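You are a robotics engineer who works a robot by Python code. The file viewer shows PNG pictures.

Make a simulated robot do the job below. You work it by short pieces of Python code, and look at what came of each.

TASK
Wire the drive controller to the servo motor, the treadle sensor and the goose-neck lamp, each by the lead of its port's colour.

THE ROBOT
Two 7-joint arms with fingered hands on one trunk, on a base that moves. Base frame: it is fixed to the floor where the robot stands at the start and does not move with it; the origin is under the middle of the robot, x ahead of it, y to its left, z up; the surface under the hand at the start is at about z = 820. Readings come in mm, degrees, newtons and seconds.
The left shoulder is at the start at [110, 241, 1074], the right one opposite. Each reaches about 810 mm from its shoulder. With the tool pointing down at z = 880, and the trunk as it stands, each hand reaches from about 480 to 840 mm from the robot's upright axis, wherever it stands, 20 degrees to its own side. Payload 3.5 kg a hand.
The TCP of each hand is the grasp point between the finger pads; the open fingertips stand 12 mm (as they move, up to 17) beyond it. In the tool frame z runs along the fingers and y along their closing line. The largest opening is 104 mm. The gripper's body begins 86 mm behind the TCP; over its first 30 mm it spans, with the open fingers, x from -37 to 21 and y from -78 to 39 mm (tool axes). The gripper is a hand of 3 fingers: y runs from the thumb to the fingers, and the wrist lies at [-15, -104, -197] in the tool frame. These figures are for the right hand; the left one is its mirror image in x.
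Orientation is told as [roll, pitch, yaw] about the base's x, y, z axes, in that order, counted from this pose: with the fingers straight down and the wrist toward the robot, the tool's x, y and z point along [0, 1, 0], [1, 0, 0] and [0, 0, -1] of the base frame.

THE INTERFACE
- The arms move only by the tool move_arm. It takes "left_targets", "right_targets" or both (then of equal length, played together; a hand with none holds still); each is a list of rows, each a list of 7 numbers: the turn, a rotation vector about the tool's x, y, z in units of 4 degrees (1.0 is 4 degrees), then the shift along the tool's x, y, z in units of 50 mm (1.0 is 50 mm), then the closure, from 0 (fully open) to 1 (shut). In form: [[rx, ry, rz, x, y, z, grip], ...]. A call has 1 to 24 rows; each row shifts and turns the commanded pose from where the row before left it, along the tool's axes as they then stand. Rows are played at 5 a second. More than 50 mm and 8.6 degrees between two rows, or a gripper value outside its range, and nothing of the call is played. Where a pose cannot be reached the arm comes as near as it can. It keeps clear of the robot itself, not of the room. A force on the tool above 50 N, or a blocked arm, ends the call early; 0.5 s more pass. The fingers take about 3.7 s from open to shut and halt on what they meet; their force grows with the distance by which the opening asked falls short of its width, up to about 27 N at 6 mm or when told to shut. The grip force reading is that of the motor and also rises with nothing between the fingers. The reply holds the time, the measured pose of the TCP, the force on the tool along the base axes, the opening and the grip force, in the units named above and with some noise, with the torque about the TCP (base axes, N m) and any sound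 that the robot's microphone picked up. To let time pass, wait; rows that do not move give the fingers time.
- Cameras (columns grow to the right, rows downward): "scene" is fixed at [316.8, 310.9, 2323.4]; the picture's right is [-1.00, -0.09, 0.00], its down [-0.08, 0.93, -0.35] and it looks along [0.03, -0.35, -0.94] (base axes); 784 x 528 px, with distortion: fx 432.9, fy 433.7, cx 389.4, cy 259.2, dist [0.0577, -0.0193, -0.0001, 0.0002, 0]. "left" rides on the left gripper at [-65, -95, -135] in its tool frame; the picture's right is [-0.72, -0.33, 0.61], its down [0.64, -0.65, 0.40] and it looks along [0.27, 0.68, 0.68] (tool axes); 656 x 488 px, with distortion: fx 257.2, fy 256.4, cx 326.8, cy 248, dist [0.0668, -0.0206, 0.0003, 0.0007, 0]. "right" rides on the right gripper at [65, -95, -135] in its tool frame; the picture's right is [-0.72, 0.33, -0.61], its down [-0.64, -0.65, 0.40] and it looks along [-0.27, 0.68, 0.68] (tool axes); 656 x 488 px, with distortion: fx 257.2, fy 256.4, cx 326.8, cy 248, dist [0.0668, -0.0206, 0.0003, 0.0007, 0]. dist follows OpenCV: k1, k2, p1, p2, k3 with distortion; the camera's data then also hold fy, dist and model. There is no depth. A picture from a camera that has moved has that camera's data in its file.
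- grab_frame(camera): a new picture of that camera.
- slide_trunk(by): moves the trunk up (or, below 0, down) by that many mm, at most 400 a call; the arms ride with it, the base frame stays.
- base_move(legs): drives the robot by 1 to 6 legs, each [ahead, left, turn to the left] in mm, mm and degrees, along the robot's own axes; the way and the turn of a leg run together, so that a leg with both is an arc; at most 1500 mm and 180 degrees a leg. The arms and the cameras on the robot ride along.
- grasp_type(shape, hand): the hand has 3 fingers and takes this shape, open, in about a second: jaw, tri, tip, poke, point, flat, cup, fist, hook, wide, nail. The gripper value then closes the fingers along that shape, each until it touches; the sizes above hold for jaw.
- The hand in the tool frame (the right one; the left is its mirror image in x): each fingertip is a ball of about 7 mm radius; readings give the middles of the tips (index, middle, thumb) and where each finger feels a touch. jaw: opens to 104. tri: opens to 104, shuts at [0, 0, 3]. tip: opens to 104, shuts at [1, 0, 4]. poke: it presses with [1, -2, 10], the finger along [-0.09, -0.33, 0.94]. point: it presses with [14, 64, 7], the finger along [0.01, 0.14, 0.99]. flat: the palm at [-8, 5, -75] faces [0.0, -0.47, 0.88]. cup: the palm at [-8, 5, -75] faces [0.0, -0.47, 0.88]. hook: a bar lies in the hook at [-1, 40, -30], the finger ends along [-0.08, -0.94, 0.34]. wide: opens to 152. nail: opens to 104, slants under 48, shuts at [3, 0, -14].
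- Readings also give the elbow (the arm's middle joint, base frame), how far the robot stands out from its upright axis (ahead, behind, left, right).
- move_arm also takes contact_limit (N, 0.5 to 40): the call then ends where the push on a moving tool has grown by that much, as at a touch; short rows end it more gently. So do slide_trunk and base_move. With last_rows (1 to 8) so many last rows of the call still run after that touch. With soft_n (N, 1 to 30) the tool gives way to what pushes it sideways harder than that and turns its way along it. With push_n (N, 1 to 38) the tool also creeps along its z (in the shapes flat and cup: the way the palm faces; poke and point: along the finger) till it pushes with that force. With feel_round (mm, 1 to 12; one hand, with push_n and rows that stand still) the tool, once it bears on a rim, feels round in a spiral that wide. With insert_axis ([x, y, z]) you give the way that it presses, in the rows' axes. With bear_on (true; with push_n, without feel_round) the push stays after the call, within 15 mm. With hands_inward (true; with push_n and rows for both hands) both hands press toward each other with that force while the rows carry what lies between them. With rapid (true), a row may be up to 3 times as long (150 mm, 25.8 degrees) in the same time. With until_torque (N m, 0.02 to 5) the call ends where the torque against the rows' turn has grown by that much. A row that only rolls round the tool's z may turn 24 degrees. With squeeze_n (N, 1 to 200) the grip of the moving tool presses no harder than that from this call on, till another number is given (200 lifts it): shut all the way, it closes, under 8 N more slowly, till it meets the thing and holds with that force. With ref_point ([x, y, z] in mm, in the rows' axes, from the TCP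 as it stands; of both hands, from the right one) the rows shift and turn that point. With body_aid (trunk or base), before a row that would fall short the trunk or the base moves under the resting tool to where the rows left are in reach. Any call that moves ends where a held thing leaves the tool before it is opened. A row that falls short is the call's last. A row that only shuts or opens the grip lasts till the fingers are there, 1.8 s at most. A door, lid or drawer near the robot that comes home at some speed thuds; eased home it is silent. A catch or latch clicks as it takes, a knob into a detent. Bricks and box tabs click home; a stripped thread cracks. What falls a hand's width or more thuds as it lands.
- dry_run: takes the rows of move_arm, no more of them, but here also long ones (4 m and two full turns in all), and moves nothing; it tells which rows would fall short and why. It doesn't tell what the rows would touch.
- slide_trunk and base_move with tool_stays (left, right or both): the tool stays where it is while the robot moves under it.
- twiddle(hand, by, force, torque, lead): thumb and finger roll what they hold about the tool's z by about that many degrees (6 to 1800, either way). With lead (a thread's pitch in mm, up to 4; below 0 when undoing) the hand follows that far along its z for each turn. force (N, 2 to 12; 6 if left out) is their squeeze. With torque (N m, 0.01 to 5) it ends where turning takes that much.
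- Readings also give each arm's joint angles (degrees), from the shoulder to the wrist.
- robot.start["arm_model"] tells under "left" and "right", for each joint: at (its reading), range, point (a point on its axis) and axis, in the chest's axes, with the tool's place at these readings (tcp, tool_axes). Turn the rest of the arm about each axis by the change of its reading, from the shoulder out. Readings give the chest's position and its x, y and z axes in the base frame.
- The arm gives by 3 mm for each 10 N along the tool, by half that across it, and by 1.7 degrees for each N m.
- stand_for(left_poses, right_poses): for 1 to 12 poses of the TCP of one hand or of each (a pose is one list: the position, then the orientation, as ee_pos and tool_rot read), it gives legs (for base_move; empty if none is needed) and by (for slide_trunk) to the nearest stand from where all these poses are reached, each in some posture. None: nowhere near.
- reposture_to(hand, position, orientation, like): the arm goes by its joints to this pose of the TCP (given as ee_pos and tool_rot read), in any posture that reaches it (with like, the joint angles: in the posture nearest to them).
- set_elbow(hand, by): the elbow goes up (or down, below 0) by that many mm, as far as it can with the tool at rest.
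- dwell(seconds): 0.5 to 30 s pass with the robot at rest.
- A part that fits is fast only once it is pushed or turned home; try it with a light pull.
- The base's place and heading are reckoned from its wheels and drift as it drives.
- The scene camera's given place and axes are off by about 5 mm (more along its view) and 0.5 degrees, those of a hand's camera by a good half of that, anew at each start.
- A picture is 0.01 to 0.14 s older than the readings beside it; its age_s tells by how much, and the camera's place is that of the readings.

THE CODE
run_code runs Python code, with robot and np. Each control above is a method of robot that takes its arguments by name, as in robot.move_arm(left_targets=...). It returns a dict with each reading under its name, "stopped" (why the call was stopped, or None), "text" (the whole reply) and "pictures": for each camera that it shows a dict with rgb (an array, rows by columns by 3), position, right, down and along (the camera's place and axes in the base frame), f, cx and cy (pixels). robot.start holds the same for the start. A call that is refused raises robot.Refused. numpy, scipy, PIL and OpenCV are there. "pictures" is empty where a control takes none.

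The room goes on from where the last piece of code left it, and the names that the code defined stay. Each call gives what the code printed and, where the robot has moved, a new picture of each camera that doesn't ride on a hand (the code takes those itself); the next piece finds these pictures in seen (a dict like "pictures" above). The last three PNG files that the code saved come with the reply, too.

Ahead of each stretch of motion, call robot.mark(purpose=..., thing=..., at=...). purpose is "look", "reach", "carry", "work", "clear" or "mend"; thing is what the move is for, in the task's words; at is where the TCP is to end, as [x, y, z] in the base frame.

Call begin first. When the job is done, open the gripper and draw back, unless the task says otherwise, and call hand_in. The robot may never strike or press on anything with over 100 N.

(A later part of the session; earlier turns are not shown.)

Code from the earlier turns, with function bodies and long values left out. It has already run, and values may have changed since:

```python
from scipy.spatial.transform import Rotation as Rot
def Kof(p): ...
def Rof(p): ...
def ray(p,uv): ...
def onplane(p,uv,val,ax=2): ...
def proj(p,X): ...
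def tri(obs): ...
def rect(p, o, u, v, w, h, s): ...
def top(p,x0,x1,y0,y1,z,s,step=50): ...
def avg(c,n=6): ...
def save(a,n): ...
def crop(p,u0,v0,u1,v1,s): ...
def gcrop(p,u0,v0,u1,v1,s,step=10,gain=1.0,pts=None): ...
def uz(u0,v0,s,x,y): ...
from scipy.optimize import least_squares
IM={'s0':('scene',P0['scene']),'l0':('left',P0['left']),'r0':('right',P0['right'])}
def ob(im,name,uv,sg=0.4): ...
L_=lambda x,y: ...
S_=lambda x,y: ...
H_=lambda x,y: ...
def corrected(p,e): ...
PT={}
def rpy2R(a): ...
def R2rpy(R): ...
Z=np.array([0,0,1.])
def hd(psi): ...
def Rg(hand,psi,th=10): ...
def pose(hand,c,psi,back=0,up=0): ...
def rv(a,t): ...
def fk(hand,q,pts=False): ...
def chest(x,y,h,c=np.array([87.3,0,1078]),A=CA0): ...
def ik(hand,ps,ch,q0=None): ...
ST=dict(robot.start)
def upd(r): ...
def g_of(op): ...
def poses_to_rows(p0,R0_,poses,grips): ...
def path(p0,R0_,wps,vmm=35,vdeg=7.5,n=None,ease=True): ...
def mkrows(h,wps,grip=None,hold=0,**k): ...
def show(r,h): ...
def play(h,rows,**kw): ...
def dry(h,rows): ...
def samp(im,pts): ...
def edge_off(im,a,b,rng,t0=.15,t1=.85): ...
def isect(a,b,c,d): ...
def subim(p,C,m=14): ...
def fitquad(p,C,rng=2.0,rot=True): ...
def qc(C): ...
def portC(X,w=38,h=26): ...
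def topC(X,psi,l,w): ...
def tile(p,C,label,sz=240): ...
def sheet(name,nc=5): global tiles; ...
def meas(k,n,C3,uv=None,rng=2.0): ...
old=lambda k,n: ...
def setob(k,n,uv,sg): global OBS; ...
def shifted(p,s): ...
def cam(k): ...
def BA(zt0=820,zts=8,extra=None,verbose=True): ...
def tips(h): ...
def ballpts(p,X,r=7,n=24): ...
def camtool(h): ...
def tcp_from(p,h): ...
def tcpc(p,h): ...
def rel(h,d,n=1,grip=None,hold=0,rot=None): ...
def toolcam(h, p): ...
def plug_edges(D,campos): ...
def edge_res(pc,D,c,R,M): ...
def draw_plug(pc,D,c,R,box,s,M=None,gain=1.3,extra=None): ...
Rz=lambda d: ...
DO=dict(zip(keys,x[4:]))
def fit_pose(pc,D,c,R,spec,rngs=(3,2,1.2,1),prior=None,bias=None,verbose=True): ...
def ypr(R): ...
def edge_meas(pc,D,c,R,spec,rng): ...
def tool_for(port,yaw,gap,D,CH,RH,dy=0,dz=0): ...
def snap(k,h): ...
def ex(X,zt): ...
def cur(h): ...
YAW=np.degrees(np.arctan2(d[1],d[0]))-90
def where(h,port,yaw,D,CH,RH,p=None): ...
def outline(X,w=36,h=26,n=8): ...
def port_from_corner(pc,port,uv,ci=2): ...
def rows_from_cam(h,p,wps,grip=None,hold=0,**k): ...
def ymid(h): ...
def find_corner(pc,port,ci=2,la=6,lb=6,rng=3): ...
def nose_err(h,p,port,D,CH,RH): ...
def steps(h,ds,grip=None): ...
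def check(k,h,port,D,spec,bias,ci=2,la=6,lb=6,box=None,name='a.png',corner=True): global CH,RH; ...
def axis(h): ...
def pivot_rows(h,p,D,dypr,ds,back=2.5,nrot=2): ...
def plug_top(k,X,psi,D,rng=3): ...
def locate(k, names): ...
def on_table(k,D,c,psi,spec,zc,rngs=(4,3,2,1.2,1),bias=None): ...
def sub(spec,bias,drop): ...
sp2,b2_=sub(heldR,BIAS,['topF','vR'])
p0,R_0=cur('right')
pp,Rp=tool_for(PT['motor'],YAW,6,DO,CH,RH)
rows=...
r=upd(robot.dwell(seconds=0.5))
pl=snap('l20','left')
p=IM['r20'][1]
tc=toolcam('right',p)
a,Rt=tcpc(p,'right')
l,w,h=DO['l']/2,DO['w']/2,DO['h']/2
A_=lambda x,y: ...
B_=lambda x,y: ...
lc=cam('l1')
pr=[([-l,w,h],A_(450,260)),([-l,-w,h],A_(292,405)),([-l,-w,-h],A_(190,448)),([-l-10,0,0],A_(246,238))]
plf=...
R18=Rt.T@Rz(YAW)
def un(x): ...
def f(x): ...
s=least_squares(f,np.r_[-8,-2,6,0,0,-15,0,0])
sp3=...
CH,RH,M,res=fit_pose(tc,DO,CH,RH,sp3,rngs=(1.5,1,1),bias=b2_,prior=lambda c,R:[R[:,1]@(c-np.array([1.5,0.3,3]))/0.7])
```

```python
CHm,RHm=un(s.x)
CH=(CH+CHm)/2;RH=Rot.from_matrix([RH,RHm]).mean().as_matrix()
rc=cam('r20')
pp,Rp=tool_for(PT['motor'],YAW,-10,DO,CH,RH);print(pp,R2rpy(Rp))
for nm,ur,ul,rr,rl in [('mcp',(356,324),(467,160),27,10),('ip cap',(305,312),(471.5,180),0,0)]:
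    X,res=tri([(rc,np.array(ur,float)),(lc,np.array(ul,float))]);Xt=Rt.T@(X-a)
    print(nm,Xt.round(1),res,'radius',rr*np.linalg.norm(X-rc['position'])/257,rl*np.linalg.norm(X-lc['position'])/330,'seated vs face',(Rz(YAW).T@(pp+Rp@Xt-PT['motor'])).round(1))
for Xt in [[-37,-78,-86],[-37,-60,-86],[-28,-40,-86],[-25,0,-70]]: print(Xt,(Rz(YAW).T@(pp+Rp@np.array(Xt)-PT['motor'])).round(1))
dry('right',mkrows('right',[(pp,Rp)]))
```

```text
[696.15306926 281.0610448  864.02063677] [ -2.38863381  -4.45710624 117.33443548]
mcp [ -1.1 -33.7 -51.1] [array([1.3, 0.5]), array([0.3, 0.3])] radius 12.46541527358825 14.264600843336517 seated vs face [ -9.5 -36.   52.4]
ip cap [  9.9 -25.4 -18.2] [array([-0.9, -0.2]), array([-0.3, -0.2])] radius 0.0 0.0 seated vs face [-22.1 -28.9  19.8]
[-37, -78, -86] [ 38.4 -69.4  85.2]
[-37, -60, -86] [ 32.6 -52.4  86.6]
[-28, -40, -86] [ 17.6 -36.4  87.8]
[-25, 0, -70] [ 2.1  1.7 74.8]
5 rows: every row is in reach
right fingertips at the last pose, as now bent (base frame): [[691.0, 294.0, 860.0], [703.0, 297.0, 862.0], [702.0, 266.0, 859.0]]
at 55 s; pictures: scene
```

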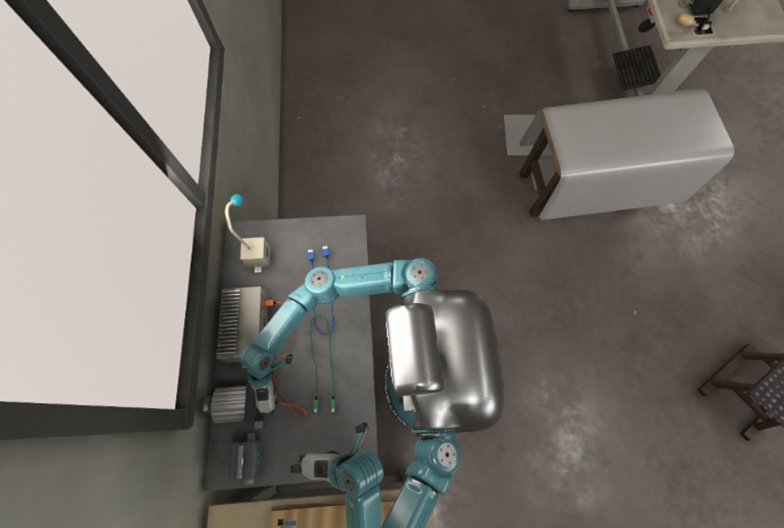

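```python
uv=find_corner(rc,PT['motor']);pv=port_from_corner(rc,PT['motor'],uv);print(uv,(Rz(YAW).T@(pv-PT['motor'])).round(1))
pp,Rp=tool_for(pv-hd(YAW)*3,YAW-3,0,DO,CH,RH)
r=play('right',rows_from_cam('right',p,[(pp,Rp)],n=4,hold=1))
def ymid(h):
    t=np.array(ST[h+'_fingertips']);w=np.clip((t[2,0]-t[1,0])/(t[0,0]-t[1,0]),0,1);return (w*t[0,1]+(1-w)*t[1,1]+t[2,1])/2
p,pv,e=check('r21','right',PT['motor'],DO,sp3,b2_,box=(270,250,370,360))
pl=snap('l21','left');a,Rt=tcpc(p,'right');lc['rgb']=pl['rgb']
def hole(X,w,h): return outline(X,w,h,3)
save(np.hstack([draw_plug(lc,DO,a+Rt@CH-(pv-PT['motor']),Rt@RH,(425,165,470,210),14,gain=1.8,extra=proj(lc,hole(PT['motor'],14.5,6))),gcrop(lc,425,165,470,210,14,gain=1.8)]),'b.png')
```

```text
[324.54099247 353.83482243] [-0.2  1.   0.5]
time_s: 56.5 | ee_pos: [684.6, 282.6, 864.7] | tool_rot: [-2.4, -4.1, 114.4] | ft_force: [-1.9, -2.1, 0.9] | ft_torque: [-0.01, 0.02, 0.02] | opening: 9.1 | finger_force: 26.7 | fingertips: [[8.7, 9.1, 2.6], [-11.9, 18.9, 6.3], [-5.9, -11.7, 2.6]] | touch: [[6.6, 7.1, 3.8], [-13.9, 12.9, 5.1], [-6.0, -7.9, 3.0]] | joint angles: [95.4, -3.7, -70.5, 38.5, 106.0, -77.2, -69.9] | elbow: [533.5, -11.4, 1040.9] | right joints allow a turn about the tool's z of: [160.0, 0.0] | chest position: [193.0, 134.1, 1082.3]
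r21 tcp by camera [683.5 280.  863.7] [ -2.3  -4.3 114.4]
sd [ 0.86  1.3   1.79 10.54  1.03  1.23] res [('topL', 0.01), ('topL', -0.57), ('topB', 1.29), ('topB', -0.18), ('vL', -0.19), ('botB', 0.09), ('botR', 0.14), ('coneL', -1.2), ('coneL', 0.62), ('coneR', -1.17), ('coneR', 0.51)]
tool [-6.1 -7.1  0.1] moved [ 1.5 -4.9  3.7] [-3.   9.7 10.1]
nose by readings [-1.9 -6.9 -0.7] [-5.9  9.7  9.9]
nose by corner [-2.6 -7.2 -1.2]
l21 tcp by camera [ 461.   408.7 1133.5] [0.1 0.1 8.3]
at 56 s; pictures: scene, a.png, b.png
```

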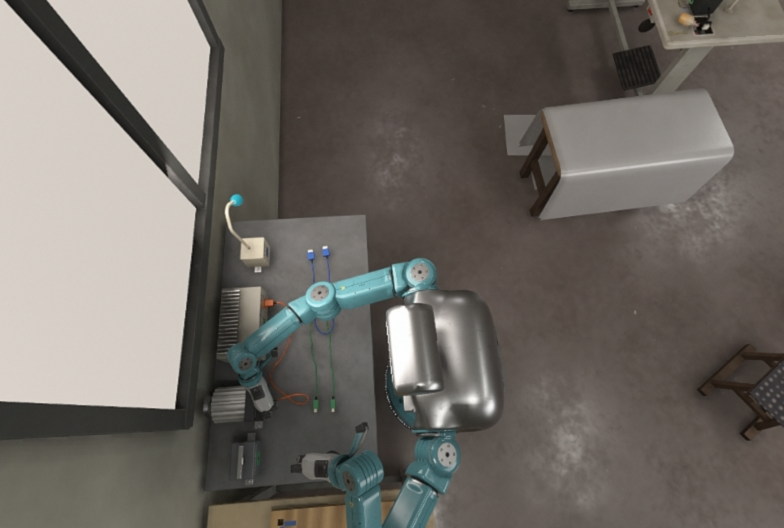

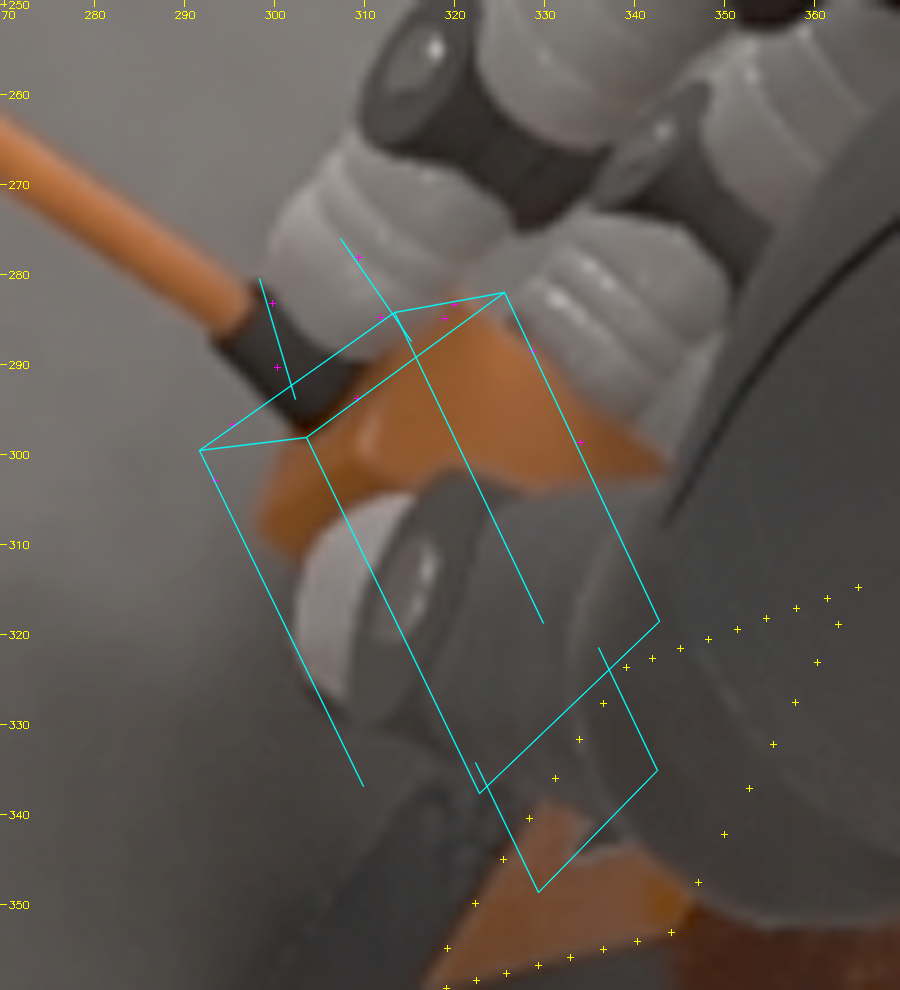

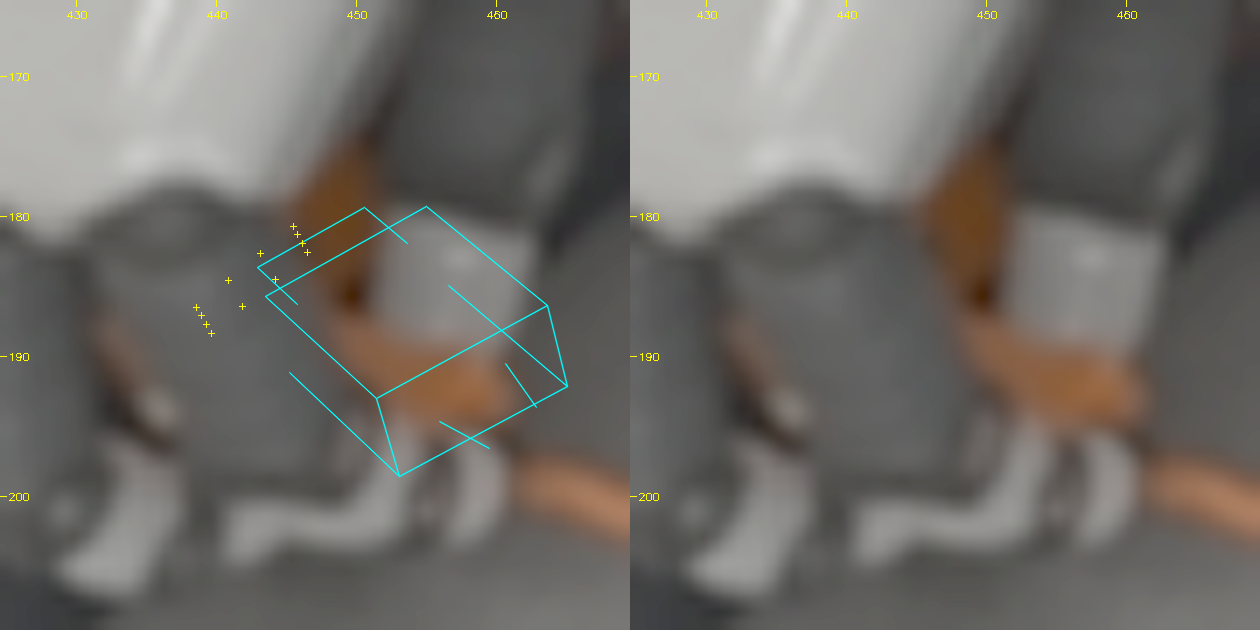

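```python
p=IM['r21'][1];tc=toolcam('right',p);a,Rt=tcpc(p,'right')
pr=[([-l,w,h],A_(452,292)),([-l,-w,h],A_(358,462)),([-l,-w,-h],A_(250,525)),([-l-10,0,0],A_(232,312)),([l,w,h],A_(672,468))]
R18=Rt.T@Rz(YAW+25)
def f(x):
    c,R=un(x)
    return np.r_[(proj(tc,[c+R@np.array(q) for q,_ in pr])-[u for _,u in pr]).ravel(),R[:,1]@(c-np.array([-9.5,3.0,4.2]))]
s=least_squares(f,np.r_[-10,2,6,0,0,0]);CH,RH=un(s.x);print(s.x.round(1),s.fun.round(1))
sp4=[('topL',.08,.35),('topL',.6,.85),('topB',.2,.5),('topB',.6,.9),('vR',.2,.8),('botB',.75,.93),('botR',.04,.15),('coneL',.9,1.05),('coneR',.15,.4),('coneR',.6,.95)]
b4=np.array([-.1,.04,.2,.2,0,.08,-.34,-.25,.3,.2])
CH,RH,M,res=fit_pose(tc,DO,CH,RH,sp4,rngs=(1.5,1,1),bias=b4,prior=lambda c,R:[R[:,1]@(c-np.array([-9.5,3.0,4.2]))/0.7])
print(CH.round(1),nose_err('right',p,PT['motor'],DO,CH,RH))
for t in ST['right_fingertips']: print((RH.T@(np.array(t)-CH)).round(1))
save(draw_plug(tc,DO,CH,RH,(270,250,370,360),8,M,gain=1.6),'a.png')
```

```text
[-12.    2.7   8.2  -3.6  -1.5 -10.1] [-1.8 -2.4 -0.2  0.4 -0.3  0.5  1.7  0.4  0.4  1.1  0.3]
sd [0.52 0.87 1.19 3.34 0.94 1.01] res [('topL', -0.13), ('topL', 0.07), ('topB', -0.04), ('topB', -0.11), ('vR', 0.84), ('botB', -0.02), ('botR', -0.16), ('coneL', -0.35), ('coneR', -0.03), ('coneR', -0.08)]
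[-12.9   3.6   9.6] (array([ 1.49965496, 14.38453306, -3.11923453]), array([14.5, -4.5,  5.2]))
[-21.4   5.2   7.8]
[-1.2 15.3  3.1]
[ -6.4 -15.3   7.5]
at 56 s; pictures: a.png
```

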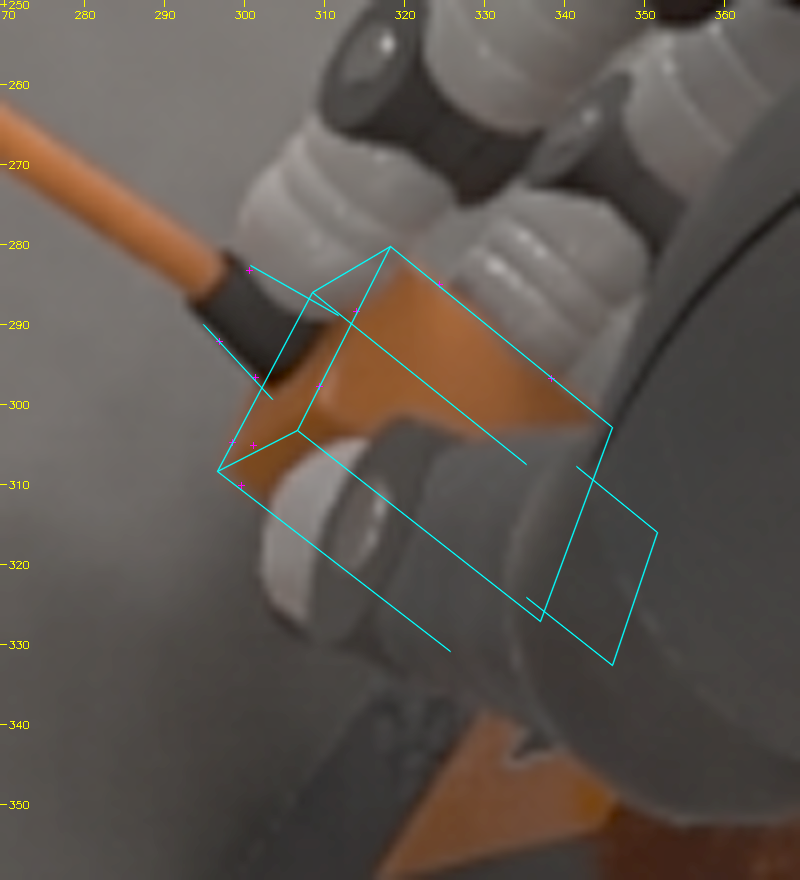

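```python
R=Rg('right',YAW,5);nose=CH+RH@np.array([l+DO['tl'],0,0]);pp=PT['motor']-hd(YAW)*7-Z*2-R@nose;print(pp)
robot.mark(purpose='mend',thing='orange plug shifted in the fingers',at=list(map(float,pp)))
r=play('right',rows_from_cam('right',p,[(a-hd(YAW)*5,Rt),(pp,R)],n=5,hold=2),squeeze_n=15)
p=snap('r22','right');pl=snap('l22','left')
save(gcrop(p,270,250,370,360,9,gain=1.6),'a.png');save(gcrop(pl,420,160,490,230,12,gain=1.6),'b.png')
```

```text
[672.92536337 274.6130494  863.29607605]
time_s: 57.9 | ee_pos: [673.8, 275.8, 862.7] | tool_rot: [-4.9, -0.2, 98.3] | ft_force: [-0.3, 0.6, -0.3] | mean force: [0.23, 0.02, -0.16] | ft_torque: [-0.02, 0.0, 0.04] | opening: 9.2 | finger_force: 10.2 | fingertips: [[7.3, 9.8, 4.4], [-11.5, 15.4, 5.3], [-4.3, -14.2, 3.4]] | touch: [[3.9, 8.0, 5.1], [-9.8, 11.0, 5.0], [-5.3, -9.6, 3.6]] | joint angles: [96.8, 7.5, -79.8, 65.6, 97.4, -62.0, -38.8] | elbow: [544.6, -68.3, 1038.2] | right joints allow a turn about the tool's z of: [150.0, -30.0] | chest position: [193.5, 134.3, 1081.7]
r22 tcp by camera [673.7 274.2 862.5] [-5.  -0.3 98.5]
l22 tcp by camera [ 461.3  408.8 1133.4] [0.  0.1 8.3]
at 58 s; pictures: scene, a.png, b.png
```

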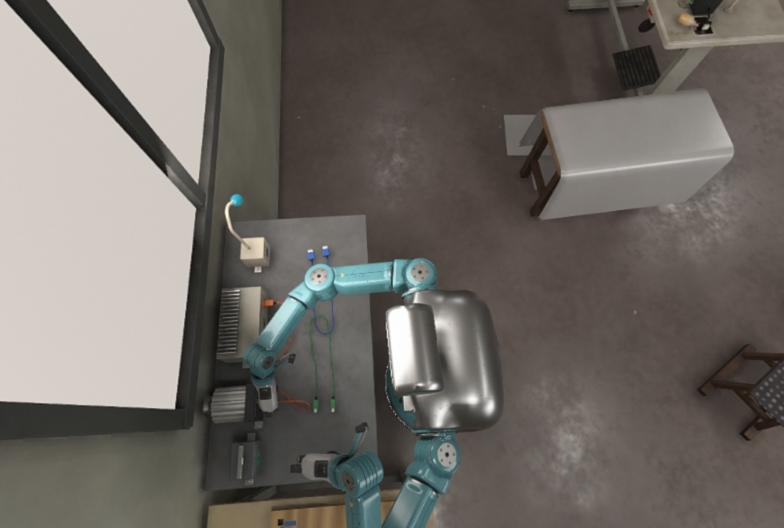

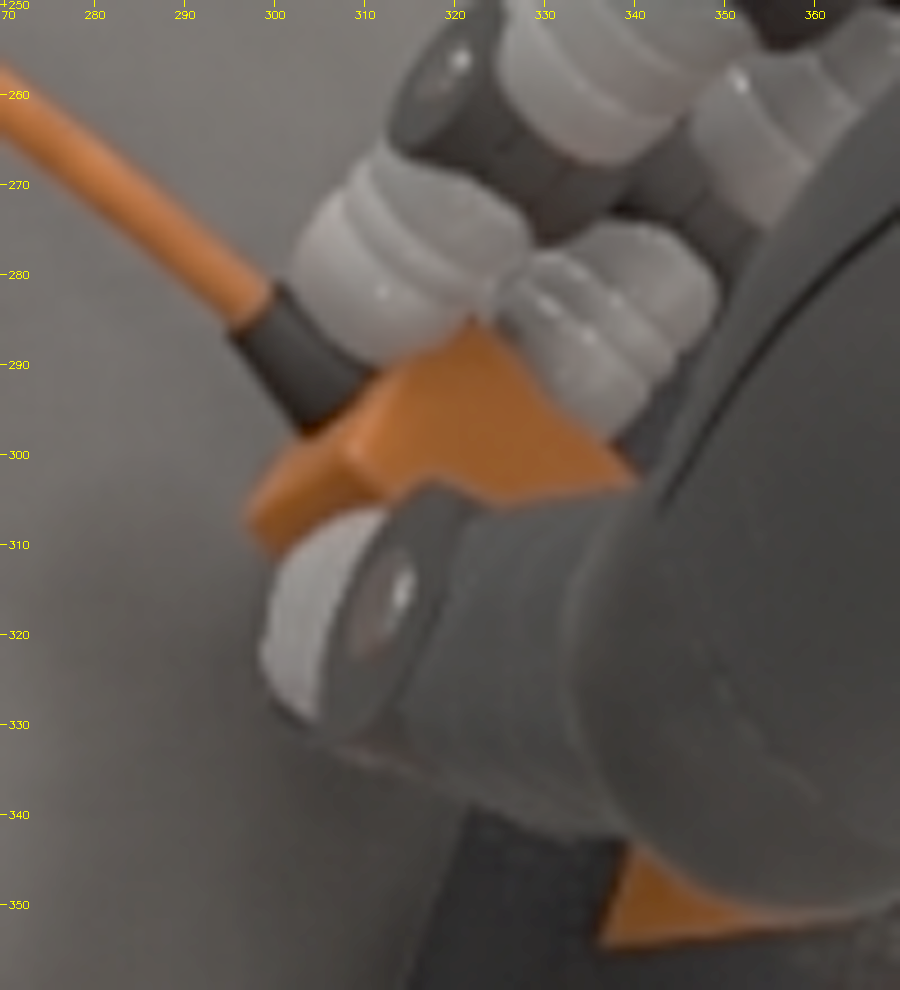

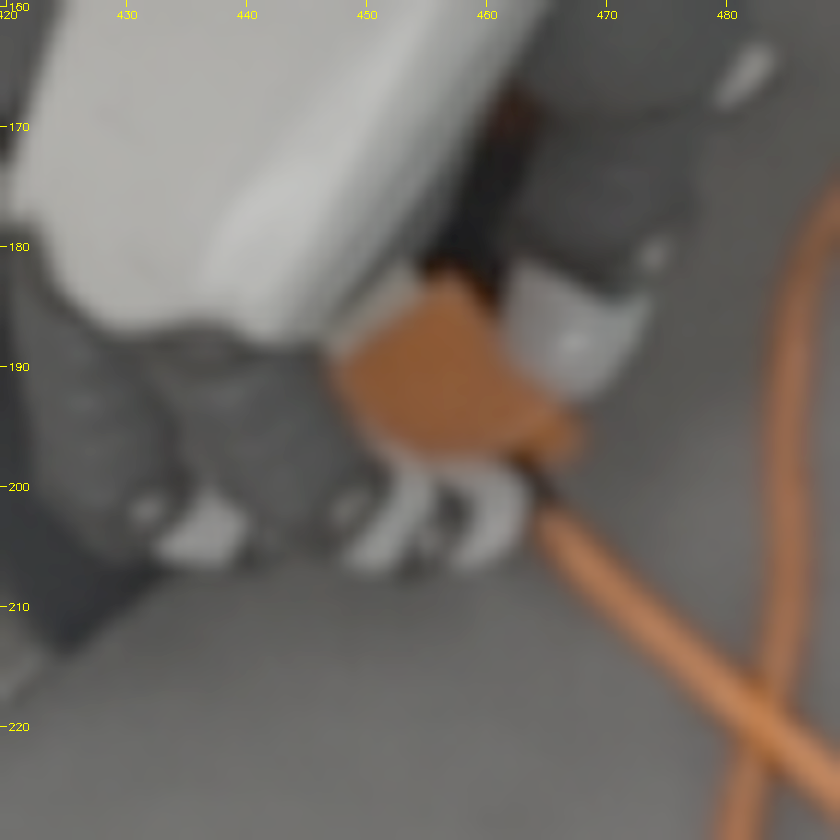

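```python
p=IM['r22'][1];tc=toolcam('right',p);a,Rt=tcpc(p,'right');lc['rgb']=IM['l22'][1]['rgb']
pr=[([-l,w,h],A_(474,314)),([-l,-w,h],A_(338,450)),([-l,-w,-h],A_(240,520)),([-l-10,0,0],A_(252,306))]
plf=[([l,w,h],B_(326,375)),([l,-w,h],B_(448,265)),([-l,-w,-h],B_(590,440)),([l+10.4,-7,2.8],B_(402,255)),([-l-10,0,0],B_(545,512))]
R18=Rt.T@Rz(YAW)
def f(x):
    c,R=un(x);q0,q1=proj(tc,[c+R@np.array([-l,w,h]),c+R@np.array([l,w,h])]);d=(q1-q0)/np.linalg.norm(q1-q0)
    return np.r_[(proj(tc,[c+R@np.array(q) for q,_ in pr])-[u for _,u in pr]).ravel(),(A_(636,470)-q0)@np.array([-d[1],d[0]]),(proj(lc,[a+Rt@(c+R@np.array(q)) for q,_ in plf])+x[6:]-[u for _,u in plf]).ravel(),(x[6:]-[.7,.1])/1,R[:,1]@(c-np.array([-7.7,0.6,4.3]))]
s=least_squares(f,np.r_[-10,0,6,0,0,0,0,0]);CH,RH=un(s.x);print(s.x.round(1),s.fun.round(1))
print(CH.round(1),nose_err('right',p,PT['motor'],DO,CH,RH))
for t in ST['right_fingertips']: print((RH.T@(np.array(t)-CH)).round(1))
save(draw_plug(tc,DO,CH,RH,(270,250,370,360),8,None,gain=1.6),'a.png');save(draw_plug(lc,DO,a+Rt@CH,Rt@RH,(420,160,490,230),11,gain=1.8),'b.png')
save(crop(p,0,0,656,488,2),'c.png')
```

```text
[-12.4  -0.5   6.5  -6.6  -7.6 -12.    0.7   0.6] [-1.5 -2.3  0.6  0.7 -0.   0.4  1.3  0.5 -0.8 -0.4 -1.   0.8  0.5 -0.3
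 -0.   0.3 -0.6 -0.4  0.6 -0.   0.5  0.2]
[-12.4  -0.5   6.5] (array([-7.69097086, -8.81921967,  0.5580219 ]), array([-11.6,  -8.2,  -5.8]))
[-21.1   5.7   4.1]
[-3.9 15.1  3.3]
[ -5.  -15.4   1.5]
at 58 s; pictures: a.png, b.png, c.png
```

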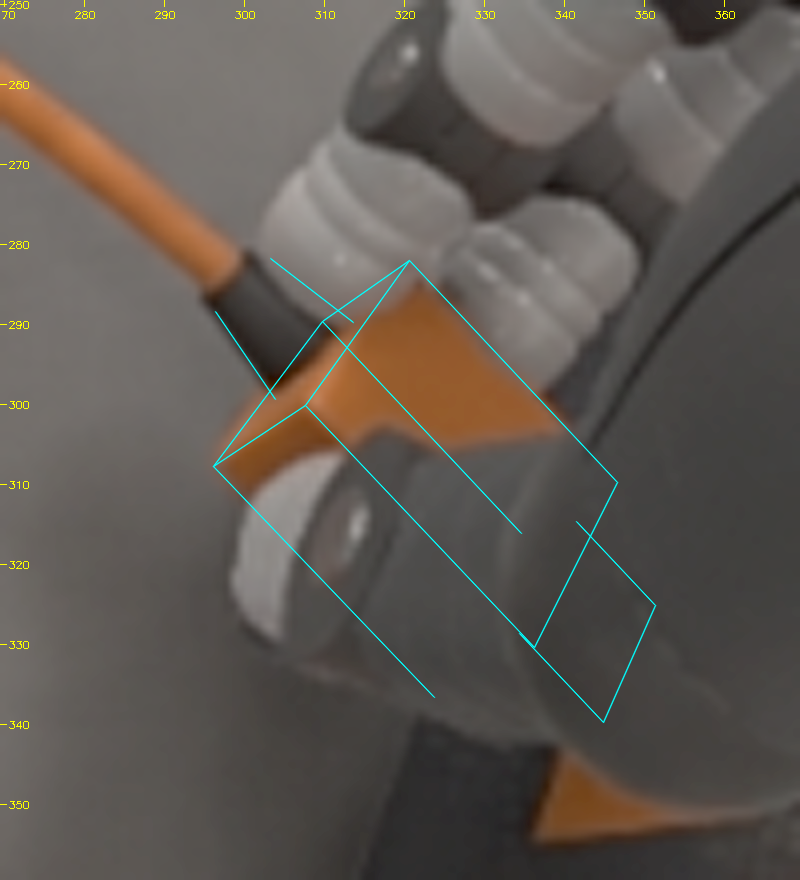

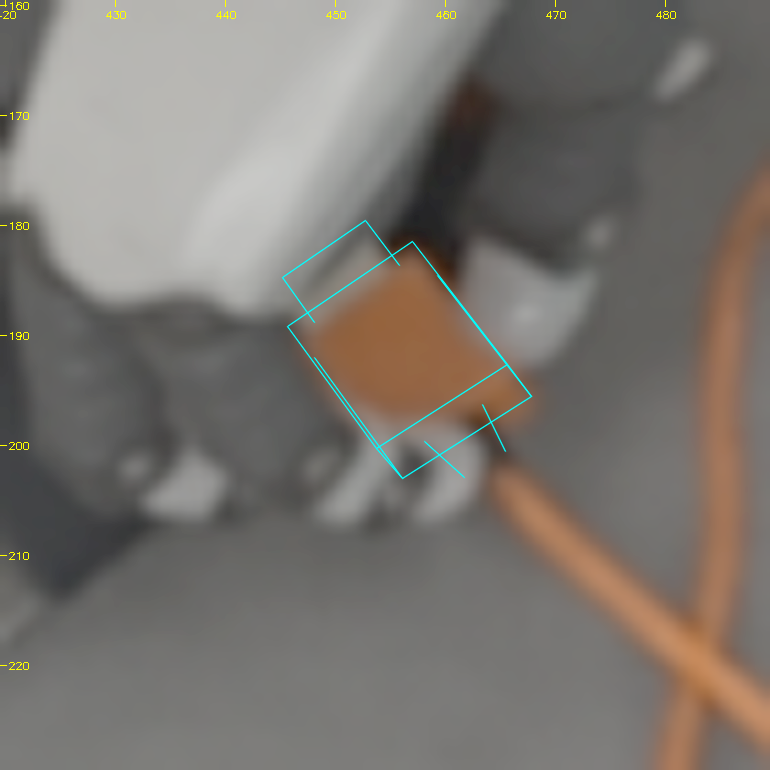

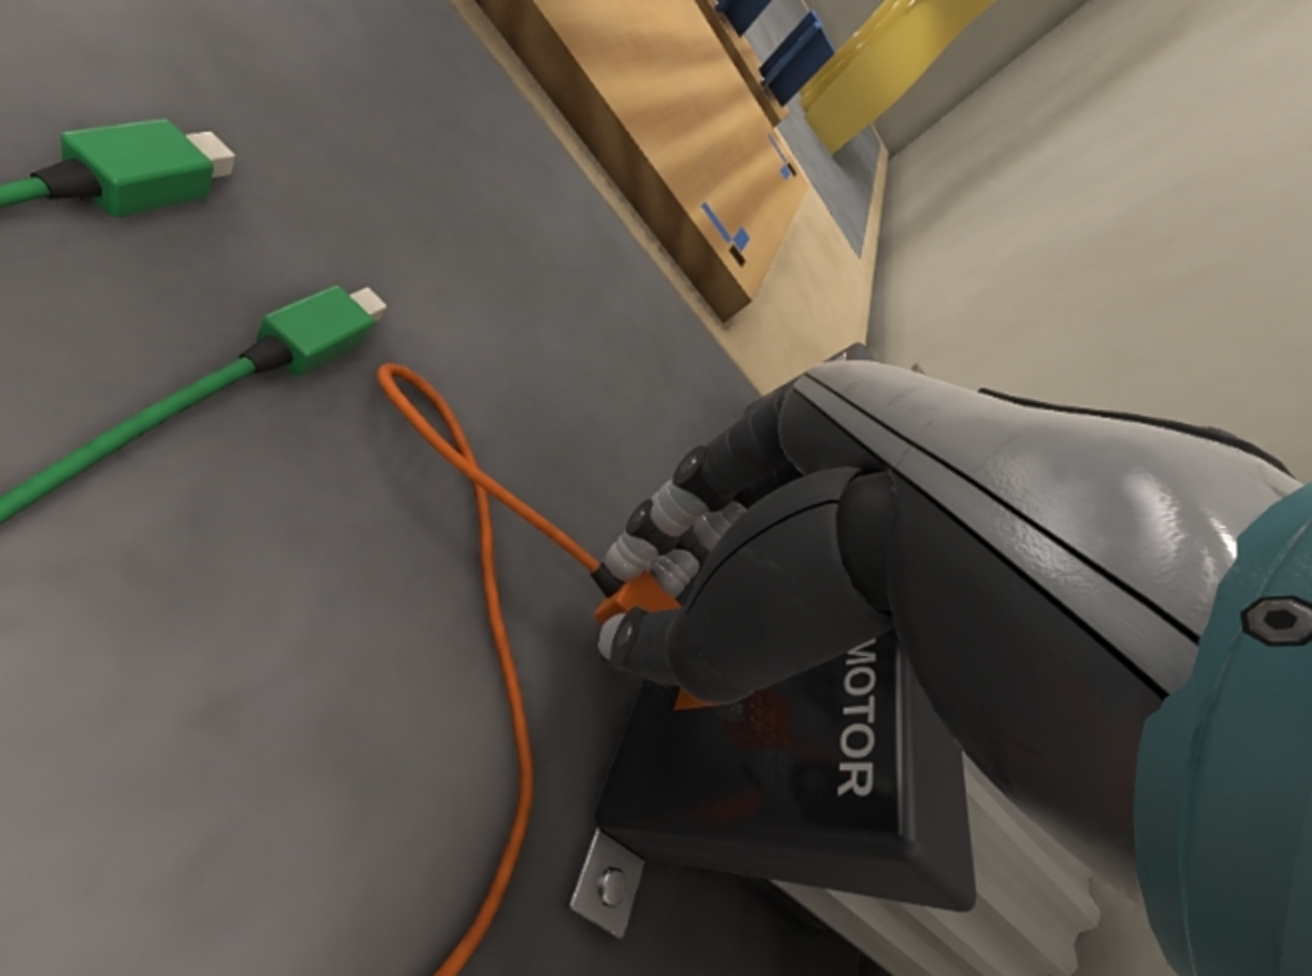

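```python
pr=pr[1:]
def f2(x):
    c,R=un(x);q0,q1=proj(tc,[c+R@np.array([-l,w,h]),c+R@np.array([l,w,h])]);d=(q1-q0)/np.linalg.norm(q1-q0)
    return np.r_[f(x),(A_(500,338)-q0)@np.array([-d[1],d[0]])]
s=least_squares(f2,s.x);CH,RH=un(s.x);print(s.x.round(1),s.fun.round(1))
sp5=[('topL',.2,.4),('topL',.55,.72),('topB',.6,.9),('vR',.2,.8),('botB',.75,.93),('botR',.04,.15),('topR',.03,.12),('coneL',.95,1.05),('coneR',.15,.4),('coneR',.6,.95)]
b5=np.array([-.0,-.05,.15,0,.08,-.3,0,-.3,.35,.25])
spL=[('topF',.15,.45),('topF',.55,.85),('topR',.7,.92),('botB',.7,.9)]
def fit2(tc,lc,a,Rt,D,c,R,spR,bR,spL,prior,off=np.array([.7,.3])):
    c0,R00=c.copy(),R.copy();un=lambda x:(c0+x[:3],R00@Rot.from_rotvec(np.radians(x[3:6])).as_matrix());x=np.r_[np.zeros(6),off]
    def lco(x):
        q=dict(lc);q['cx']=lc['cx']+x[6];q['cy']=lc['cy']+x[7];return q
    for rng in (2,1.5,1,1):
        c,R=un(x);MR=edge_meas(tc,D,c,R,spR,rng);ML=edge_meas(lco(x),D,a+Rt@c,Rt@R,spL,rng)
        def g(x):
            c,R=un(x);return np.r_[(edge_res(tc,D,c,R,MR)-bR)/.2,edge_res(lco(x),D,a+Rt@c,Rt@R,ML)/.3,(x[6:]-off)/.6,x[:3]/10,x[3:6]/10,prior(c,R)]
        s=least_squares(g,x,loss='soft_l1');x=s.x
    print('sd',np.sqrt(np.diag(np.linalg.inv(s.jac.T@s.jac))).round(2),'off',x[6:].round(2),s.fun[:len(spR)+len(spL)].round(1))
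    return *un(x),MR,ML,lco(x)
CH,RH,MR,ML,lq=fit2(tc,lc,a,Rt,DO,CH,RH,sp5,b5,spL,lambda c,R:[R[:,1]@(c-np.array([-7.7,0.6,4.3]))/.7])
print(CH.round(1),nose_err('right',p,PT['motor'],DO,CH,RH))
save(draw_plug(tc,DO,CH,RH,(270,250,370,360),8,MR,gain=1.6),'a.png');save(draw_plug(lq,DO,a+Rt@CH,Rt@RH,(430,170,480,220),15,ML,gain=1.8),'b.png')
```

```text
[-11.5  -0.1   6.3  -7.7  -7.3  -9.7   0.6   0.3] [ 0.3  0.  -0.5  0.1  0.   0.  -0.1 -0.5 -0.5  0.4  0.6  0.1 -0.4 -0.2
 -0.3  0.3  0.3 -0.1  0.2  0.3  0.3]
sd [0.33 0.47 0.64 0.65 2.13 2.1  0.35 0.37] off [0.66 0.5 ] [ 1.  -0.1  3.8 -2.5 -0.1 -0.3  0.1  0.9 -0.   0.2  0.6 -0.1 -0.1 -0.3]
[-11.8  -0.1   6.8] (array([-8.11127949, -7.92825707,  0.36348209]), array([-10.2,  -8.5,  -7.9]))
at 58 s; pictures: a.png, b.png
```

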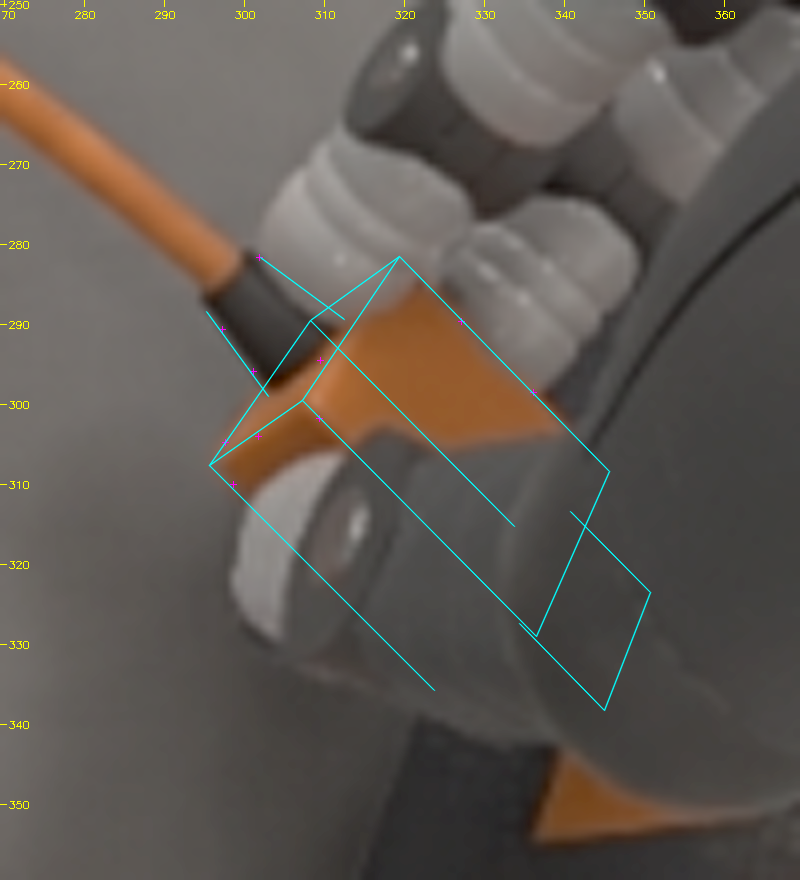

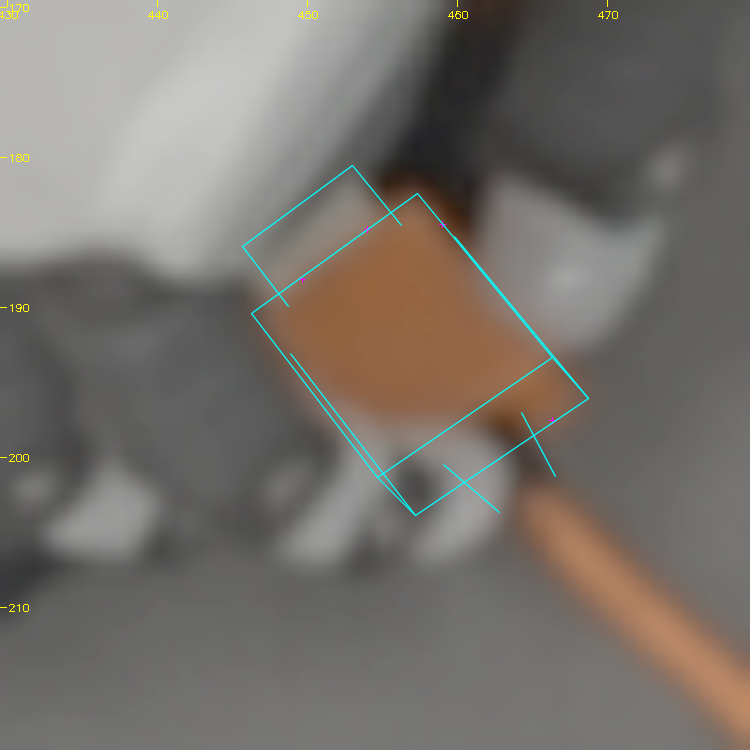

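```python
rc=cam('r22');uv=find_corner(rc,PT['motor']);pv=port_from_corner(rc,PT['motor'],uv);print(uv,(Rz(YAW).T@(pv-PT['motor'])).round(1))
def tool_for2(port,gap,D,CH,RH,ang=(0,0,0)):
    Rp=Rz(YAW)@Rot.from_euler('ZYX',ang,degrees=True).as_matrix();c=port-hd(YAW)*gap-Rp@np.array([D['tl']+D['l']/2,0,0]);Rt=Rp@RH.T;return c-Rt@CH,Rt
pp,Rp=tool_for2(pv,3,DO,CH,RH,(-2,-3,-2));print(pp,R2rpy(Rp))
robot.mark(purpose='carry',thing='orange lead to the servo motor',at=list(map(float,pp)))
r=play('right',rows_from_cam('right',p,[(pp,Rp)],n=4,hold=2))
def check2(k,port,D,spR,bR,spL,mid,box2=(425,165,475,215)):
    global CH,RH
    p=snap('r'+k,'right');pl=snap('l'+k,'left');tc=toolcam('right',p);a,Rt=tcpc(p,'right');lc['rgb']=pl['rgb'];rc=cam('r'+k)
    uv=find_corner(rc,port);pv=port_from_corner(rc,port,uv);a2=a-(pv-port);c0,R00=CH,RH
    CH,RH,MR,ML,lq=fit2(tc,lc,a2,Rt,D,CH,RH,spR,bR,spL,lambda c,R:[R[:,1]@(c-mid)/.7])
    print('tool',CH.round(1),'moved',(R00.T@(CH-c0)).round(1),ypr(R00.T@RH));e,o=nose_err('right',p,pv,D,CH,RH);print('nose by corner',e.round(1),o,'by readings',nose_err('right',p,port,D,CH,RH)[0].round(1))
    save(draw_plug(tc,D,CH,RH,(275,255,375,370),8,MR,gain=1.6,extra=np.vstack([proj(rc,outline(pv)),proj(rc,hole(pv,14.5,6))])),'a.png')
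    save(np.hstack([draw_plug(lq,D,a2+Rt@CH,Rt@RH,box2,13,ML,gain=1.8,extra=proj(lc,hole(port,14.5,6))),gcrop(lc,*box2,13,gain=1.8)]),'b.png')
    return p,pv,e
t=np.array(ST['right_fingertips']);p,pv,e=check2('23',PT['motor'],DO,sp5,b5,spL,(t[1]+t[2])/2)
```

```text
[336.21813805 354.80481943] [ 0.8 -0.4  0.5]
[679.43625324 276.72374587 865.76163986] [ -0.58392917  -7.06103483 106.96870326]
time_s: 59.2 | ee_pos: [680.6, 278.7, 867.2] | tool_rot: [-0.9, -6.4, 107.0] | ft_force: [0.6, 1.0, 0.1] | mean force: [0.03, -0.14, -0.2] | ft_torque: [0.01, 0.0, 0.0] | opening: 7.8 | finger_force: 10.3 | fingertips: [[7.3, 9.8, 4.4], [-11.5, 15.4, 5.3], [-4.3, -14.2, 3.4]] | touch: [[4.2, 8.5, 5.2], [-9.9, 10.7, 4.5], [-4.7, -9.1, 4.7]] | joint angles: [94.3, 2.7, -73.0, 50.4, 107.2, -70.2, -58.5] | elbow: [538.6, -45.6, 1028.7] | right joints allow a turn about the tool's z of: [160.0, -10.0] | chest position: [193.4, 134.2, 1081.7]
r23 tcp by camera [678.8 277.1 865.5] [ -0.7  -6.4 107. ]
l23 tcp by camera [ 461.2  408.8 1133.5] [0.  0.1 8.3]
sd [0.31 0.44 0.6  0.67 1.58 1.56 0.36 0.4 ] off [0.69 0.37] [ 1.  -0.1  3.8 -1.3 -0.3 -0.3  0.2  1.   0.1 -0.   3.   0.  -0.1 -2.5]
tool [-11.8  -0.2   7. ] moved [-0.  -0.1 -0.2] [-1.7 -0.9  1. ]
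nose by corner [-3.2 -0.4  0.4] [-3.6 -4.2 -1.5] by readings [-2.8 -0.7  0.5]
at 59 s; pictures: scene, a.png, b.png
```

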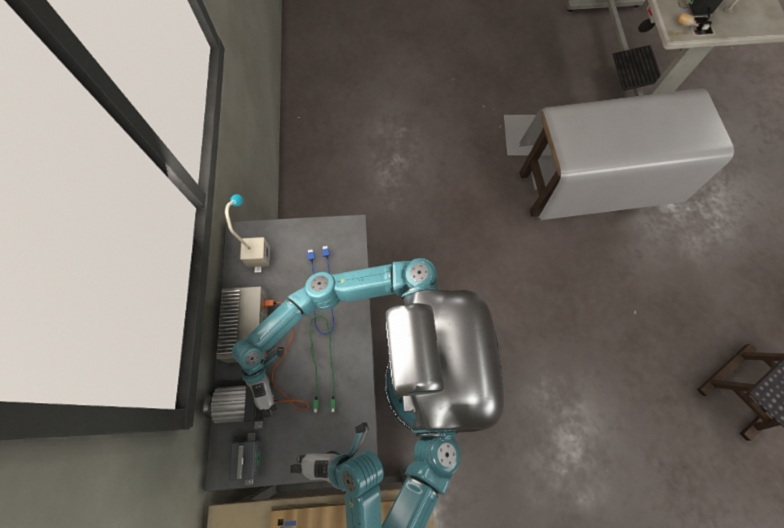

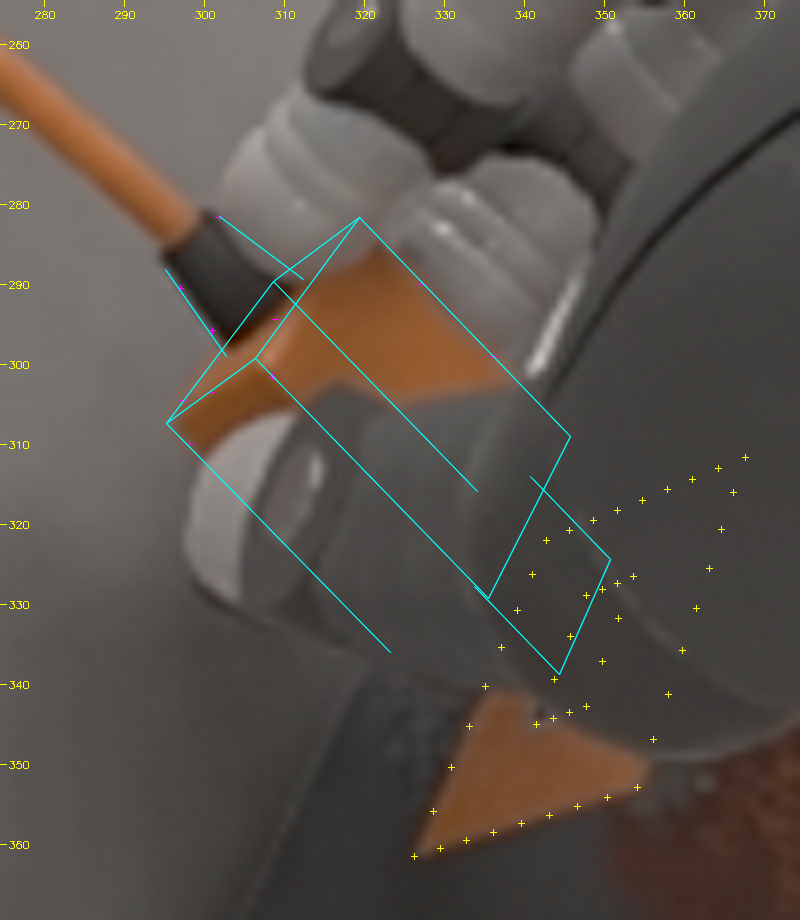

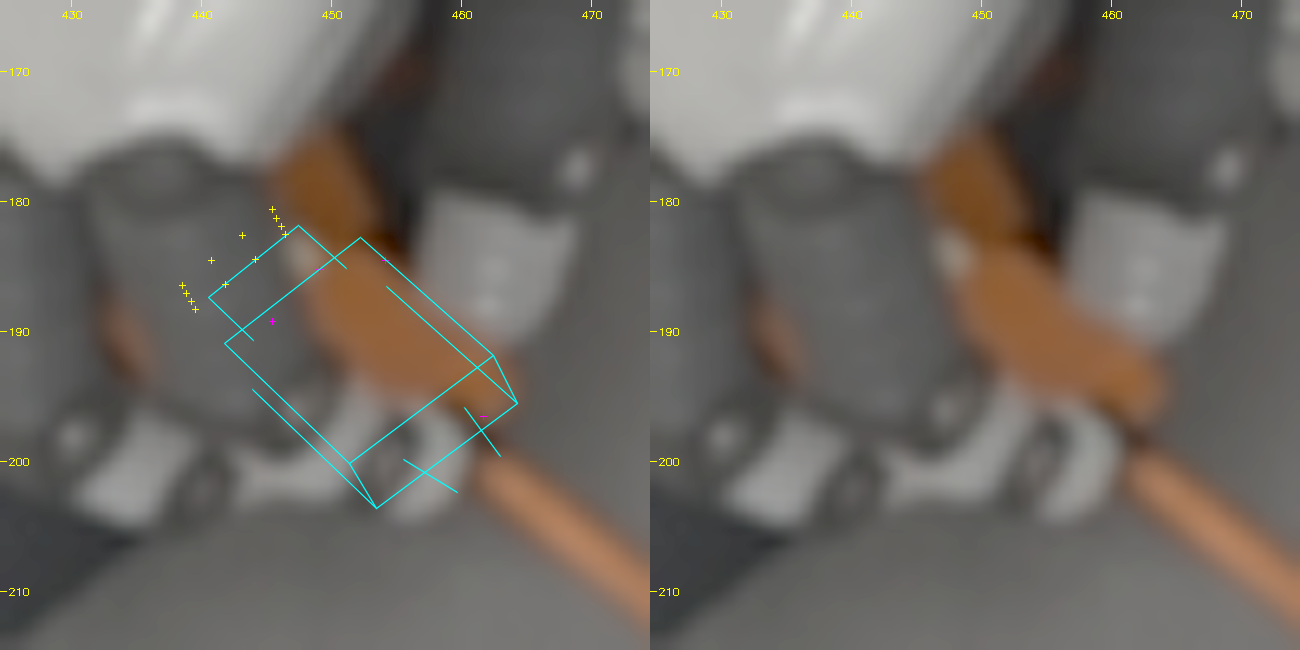

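```python
robot.mark(purpose='work',thing='orange plug into the servo motor',at=list(map(float,pp+hd(YAW)*13)))
r=play('right',steps('right',[[1.0,0.2,-0.2]]+[[1.5,0,0]]*7),contact_limit=9)
t=np.array(ST['right_fingertips']);spL2=[('topR',.7,.92),('botB',.7,.9)]
p,pv,e=check2('24',PT['motor'],DO,sp5,b5,spL2,(t[1]+t[2])/2)
```

```text
time_s: 61.7 | ee_pos: [687.9, 280.7, 865.7] | tool_rot: [-0.6, -6.6, 107.4] | ft_force: [-3.9, -0.1, 1.1] | ft_torque: [0.03, 0.02, 0.01] | opening: 8.5 | finger_force: 15.1 | fingertips: [[7.0, 10.7, 4.5], [-10.8, 16.3, 6.5], [-1.5, -13.6, 3.7]] | touch: [[4.9, 9.2, 5.0], [-9.9, 10.6, 4.9], [-4.1, -9.0, 3.5]] | joint angles: [94.9, -0.1, -72.0, 43.7, 107.8, -72.2, -62.3] | elbow: [539.1, -30.8, 1032.7] | right joints allow a turn about the tool's z of: [160.0, -10.0] | chest position: [193.1, 134.3, 1081.7] | stopped in row 8 (right hand): the force on the tool changed by as much as was asked; the commanded pose now lies on the row's line, as far along as the tool got
r24 tcp by camera [688.7 280.2 866. ] [ -0.5  -6.7 107.3]
l24 tcp by camera [ 460.7  408.9 1133.6] [0.  0.1 8.3]
sd [0.33 0.59 0.8  0.66 1.15 1.36 0.51 0.53] off [ 1.45 -0.49] [ 2.1 -0.5  0.8 -4.4  0.4 -0.2  0.1  0.2  0.1  0.2  0.7 -0. ]
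tool [-10.5  -0.8   5.6] moved [-1.  -1.   1.3] [-5.8 -2.1 -0.4]
nose by corner [ 4.2 -2.1  2.2] [-9.  -6.1 -1.2] by readings [ 5.9 -2.2  3. ]
at 62 s; pictures: scene, a.png, b.png
```

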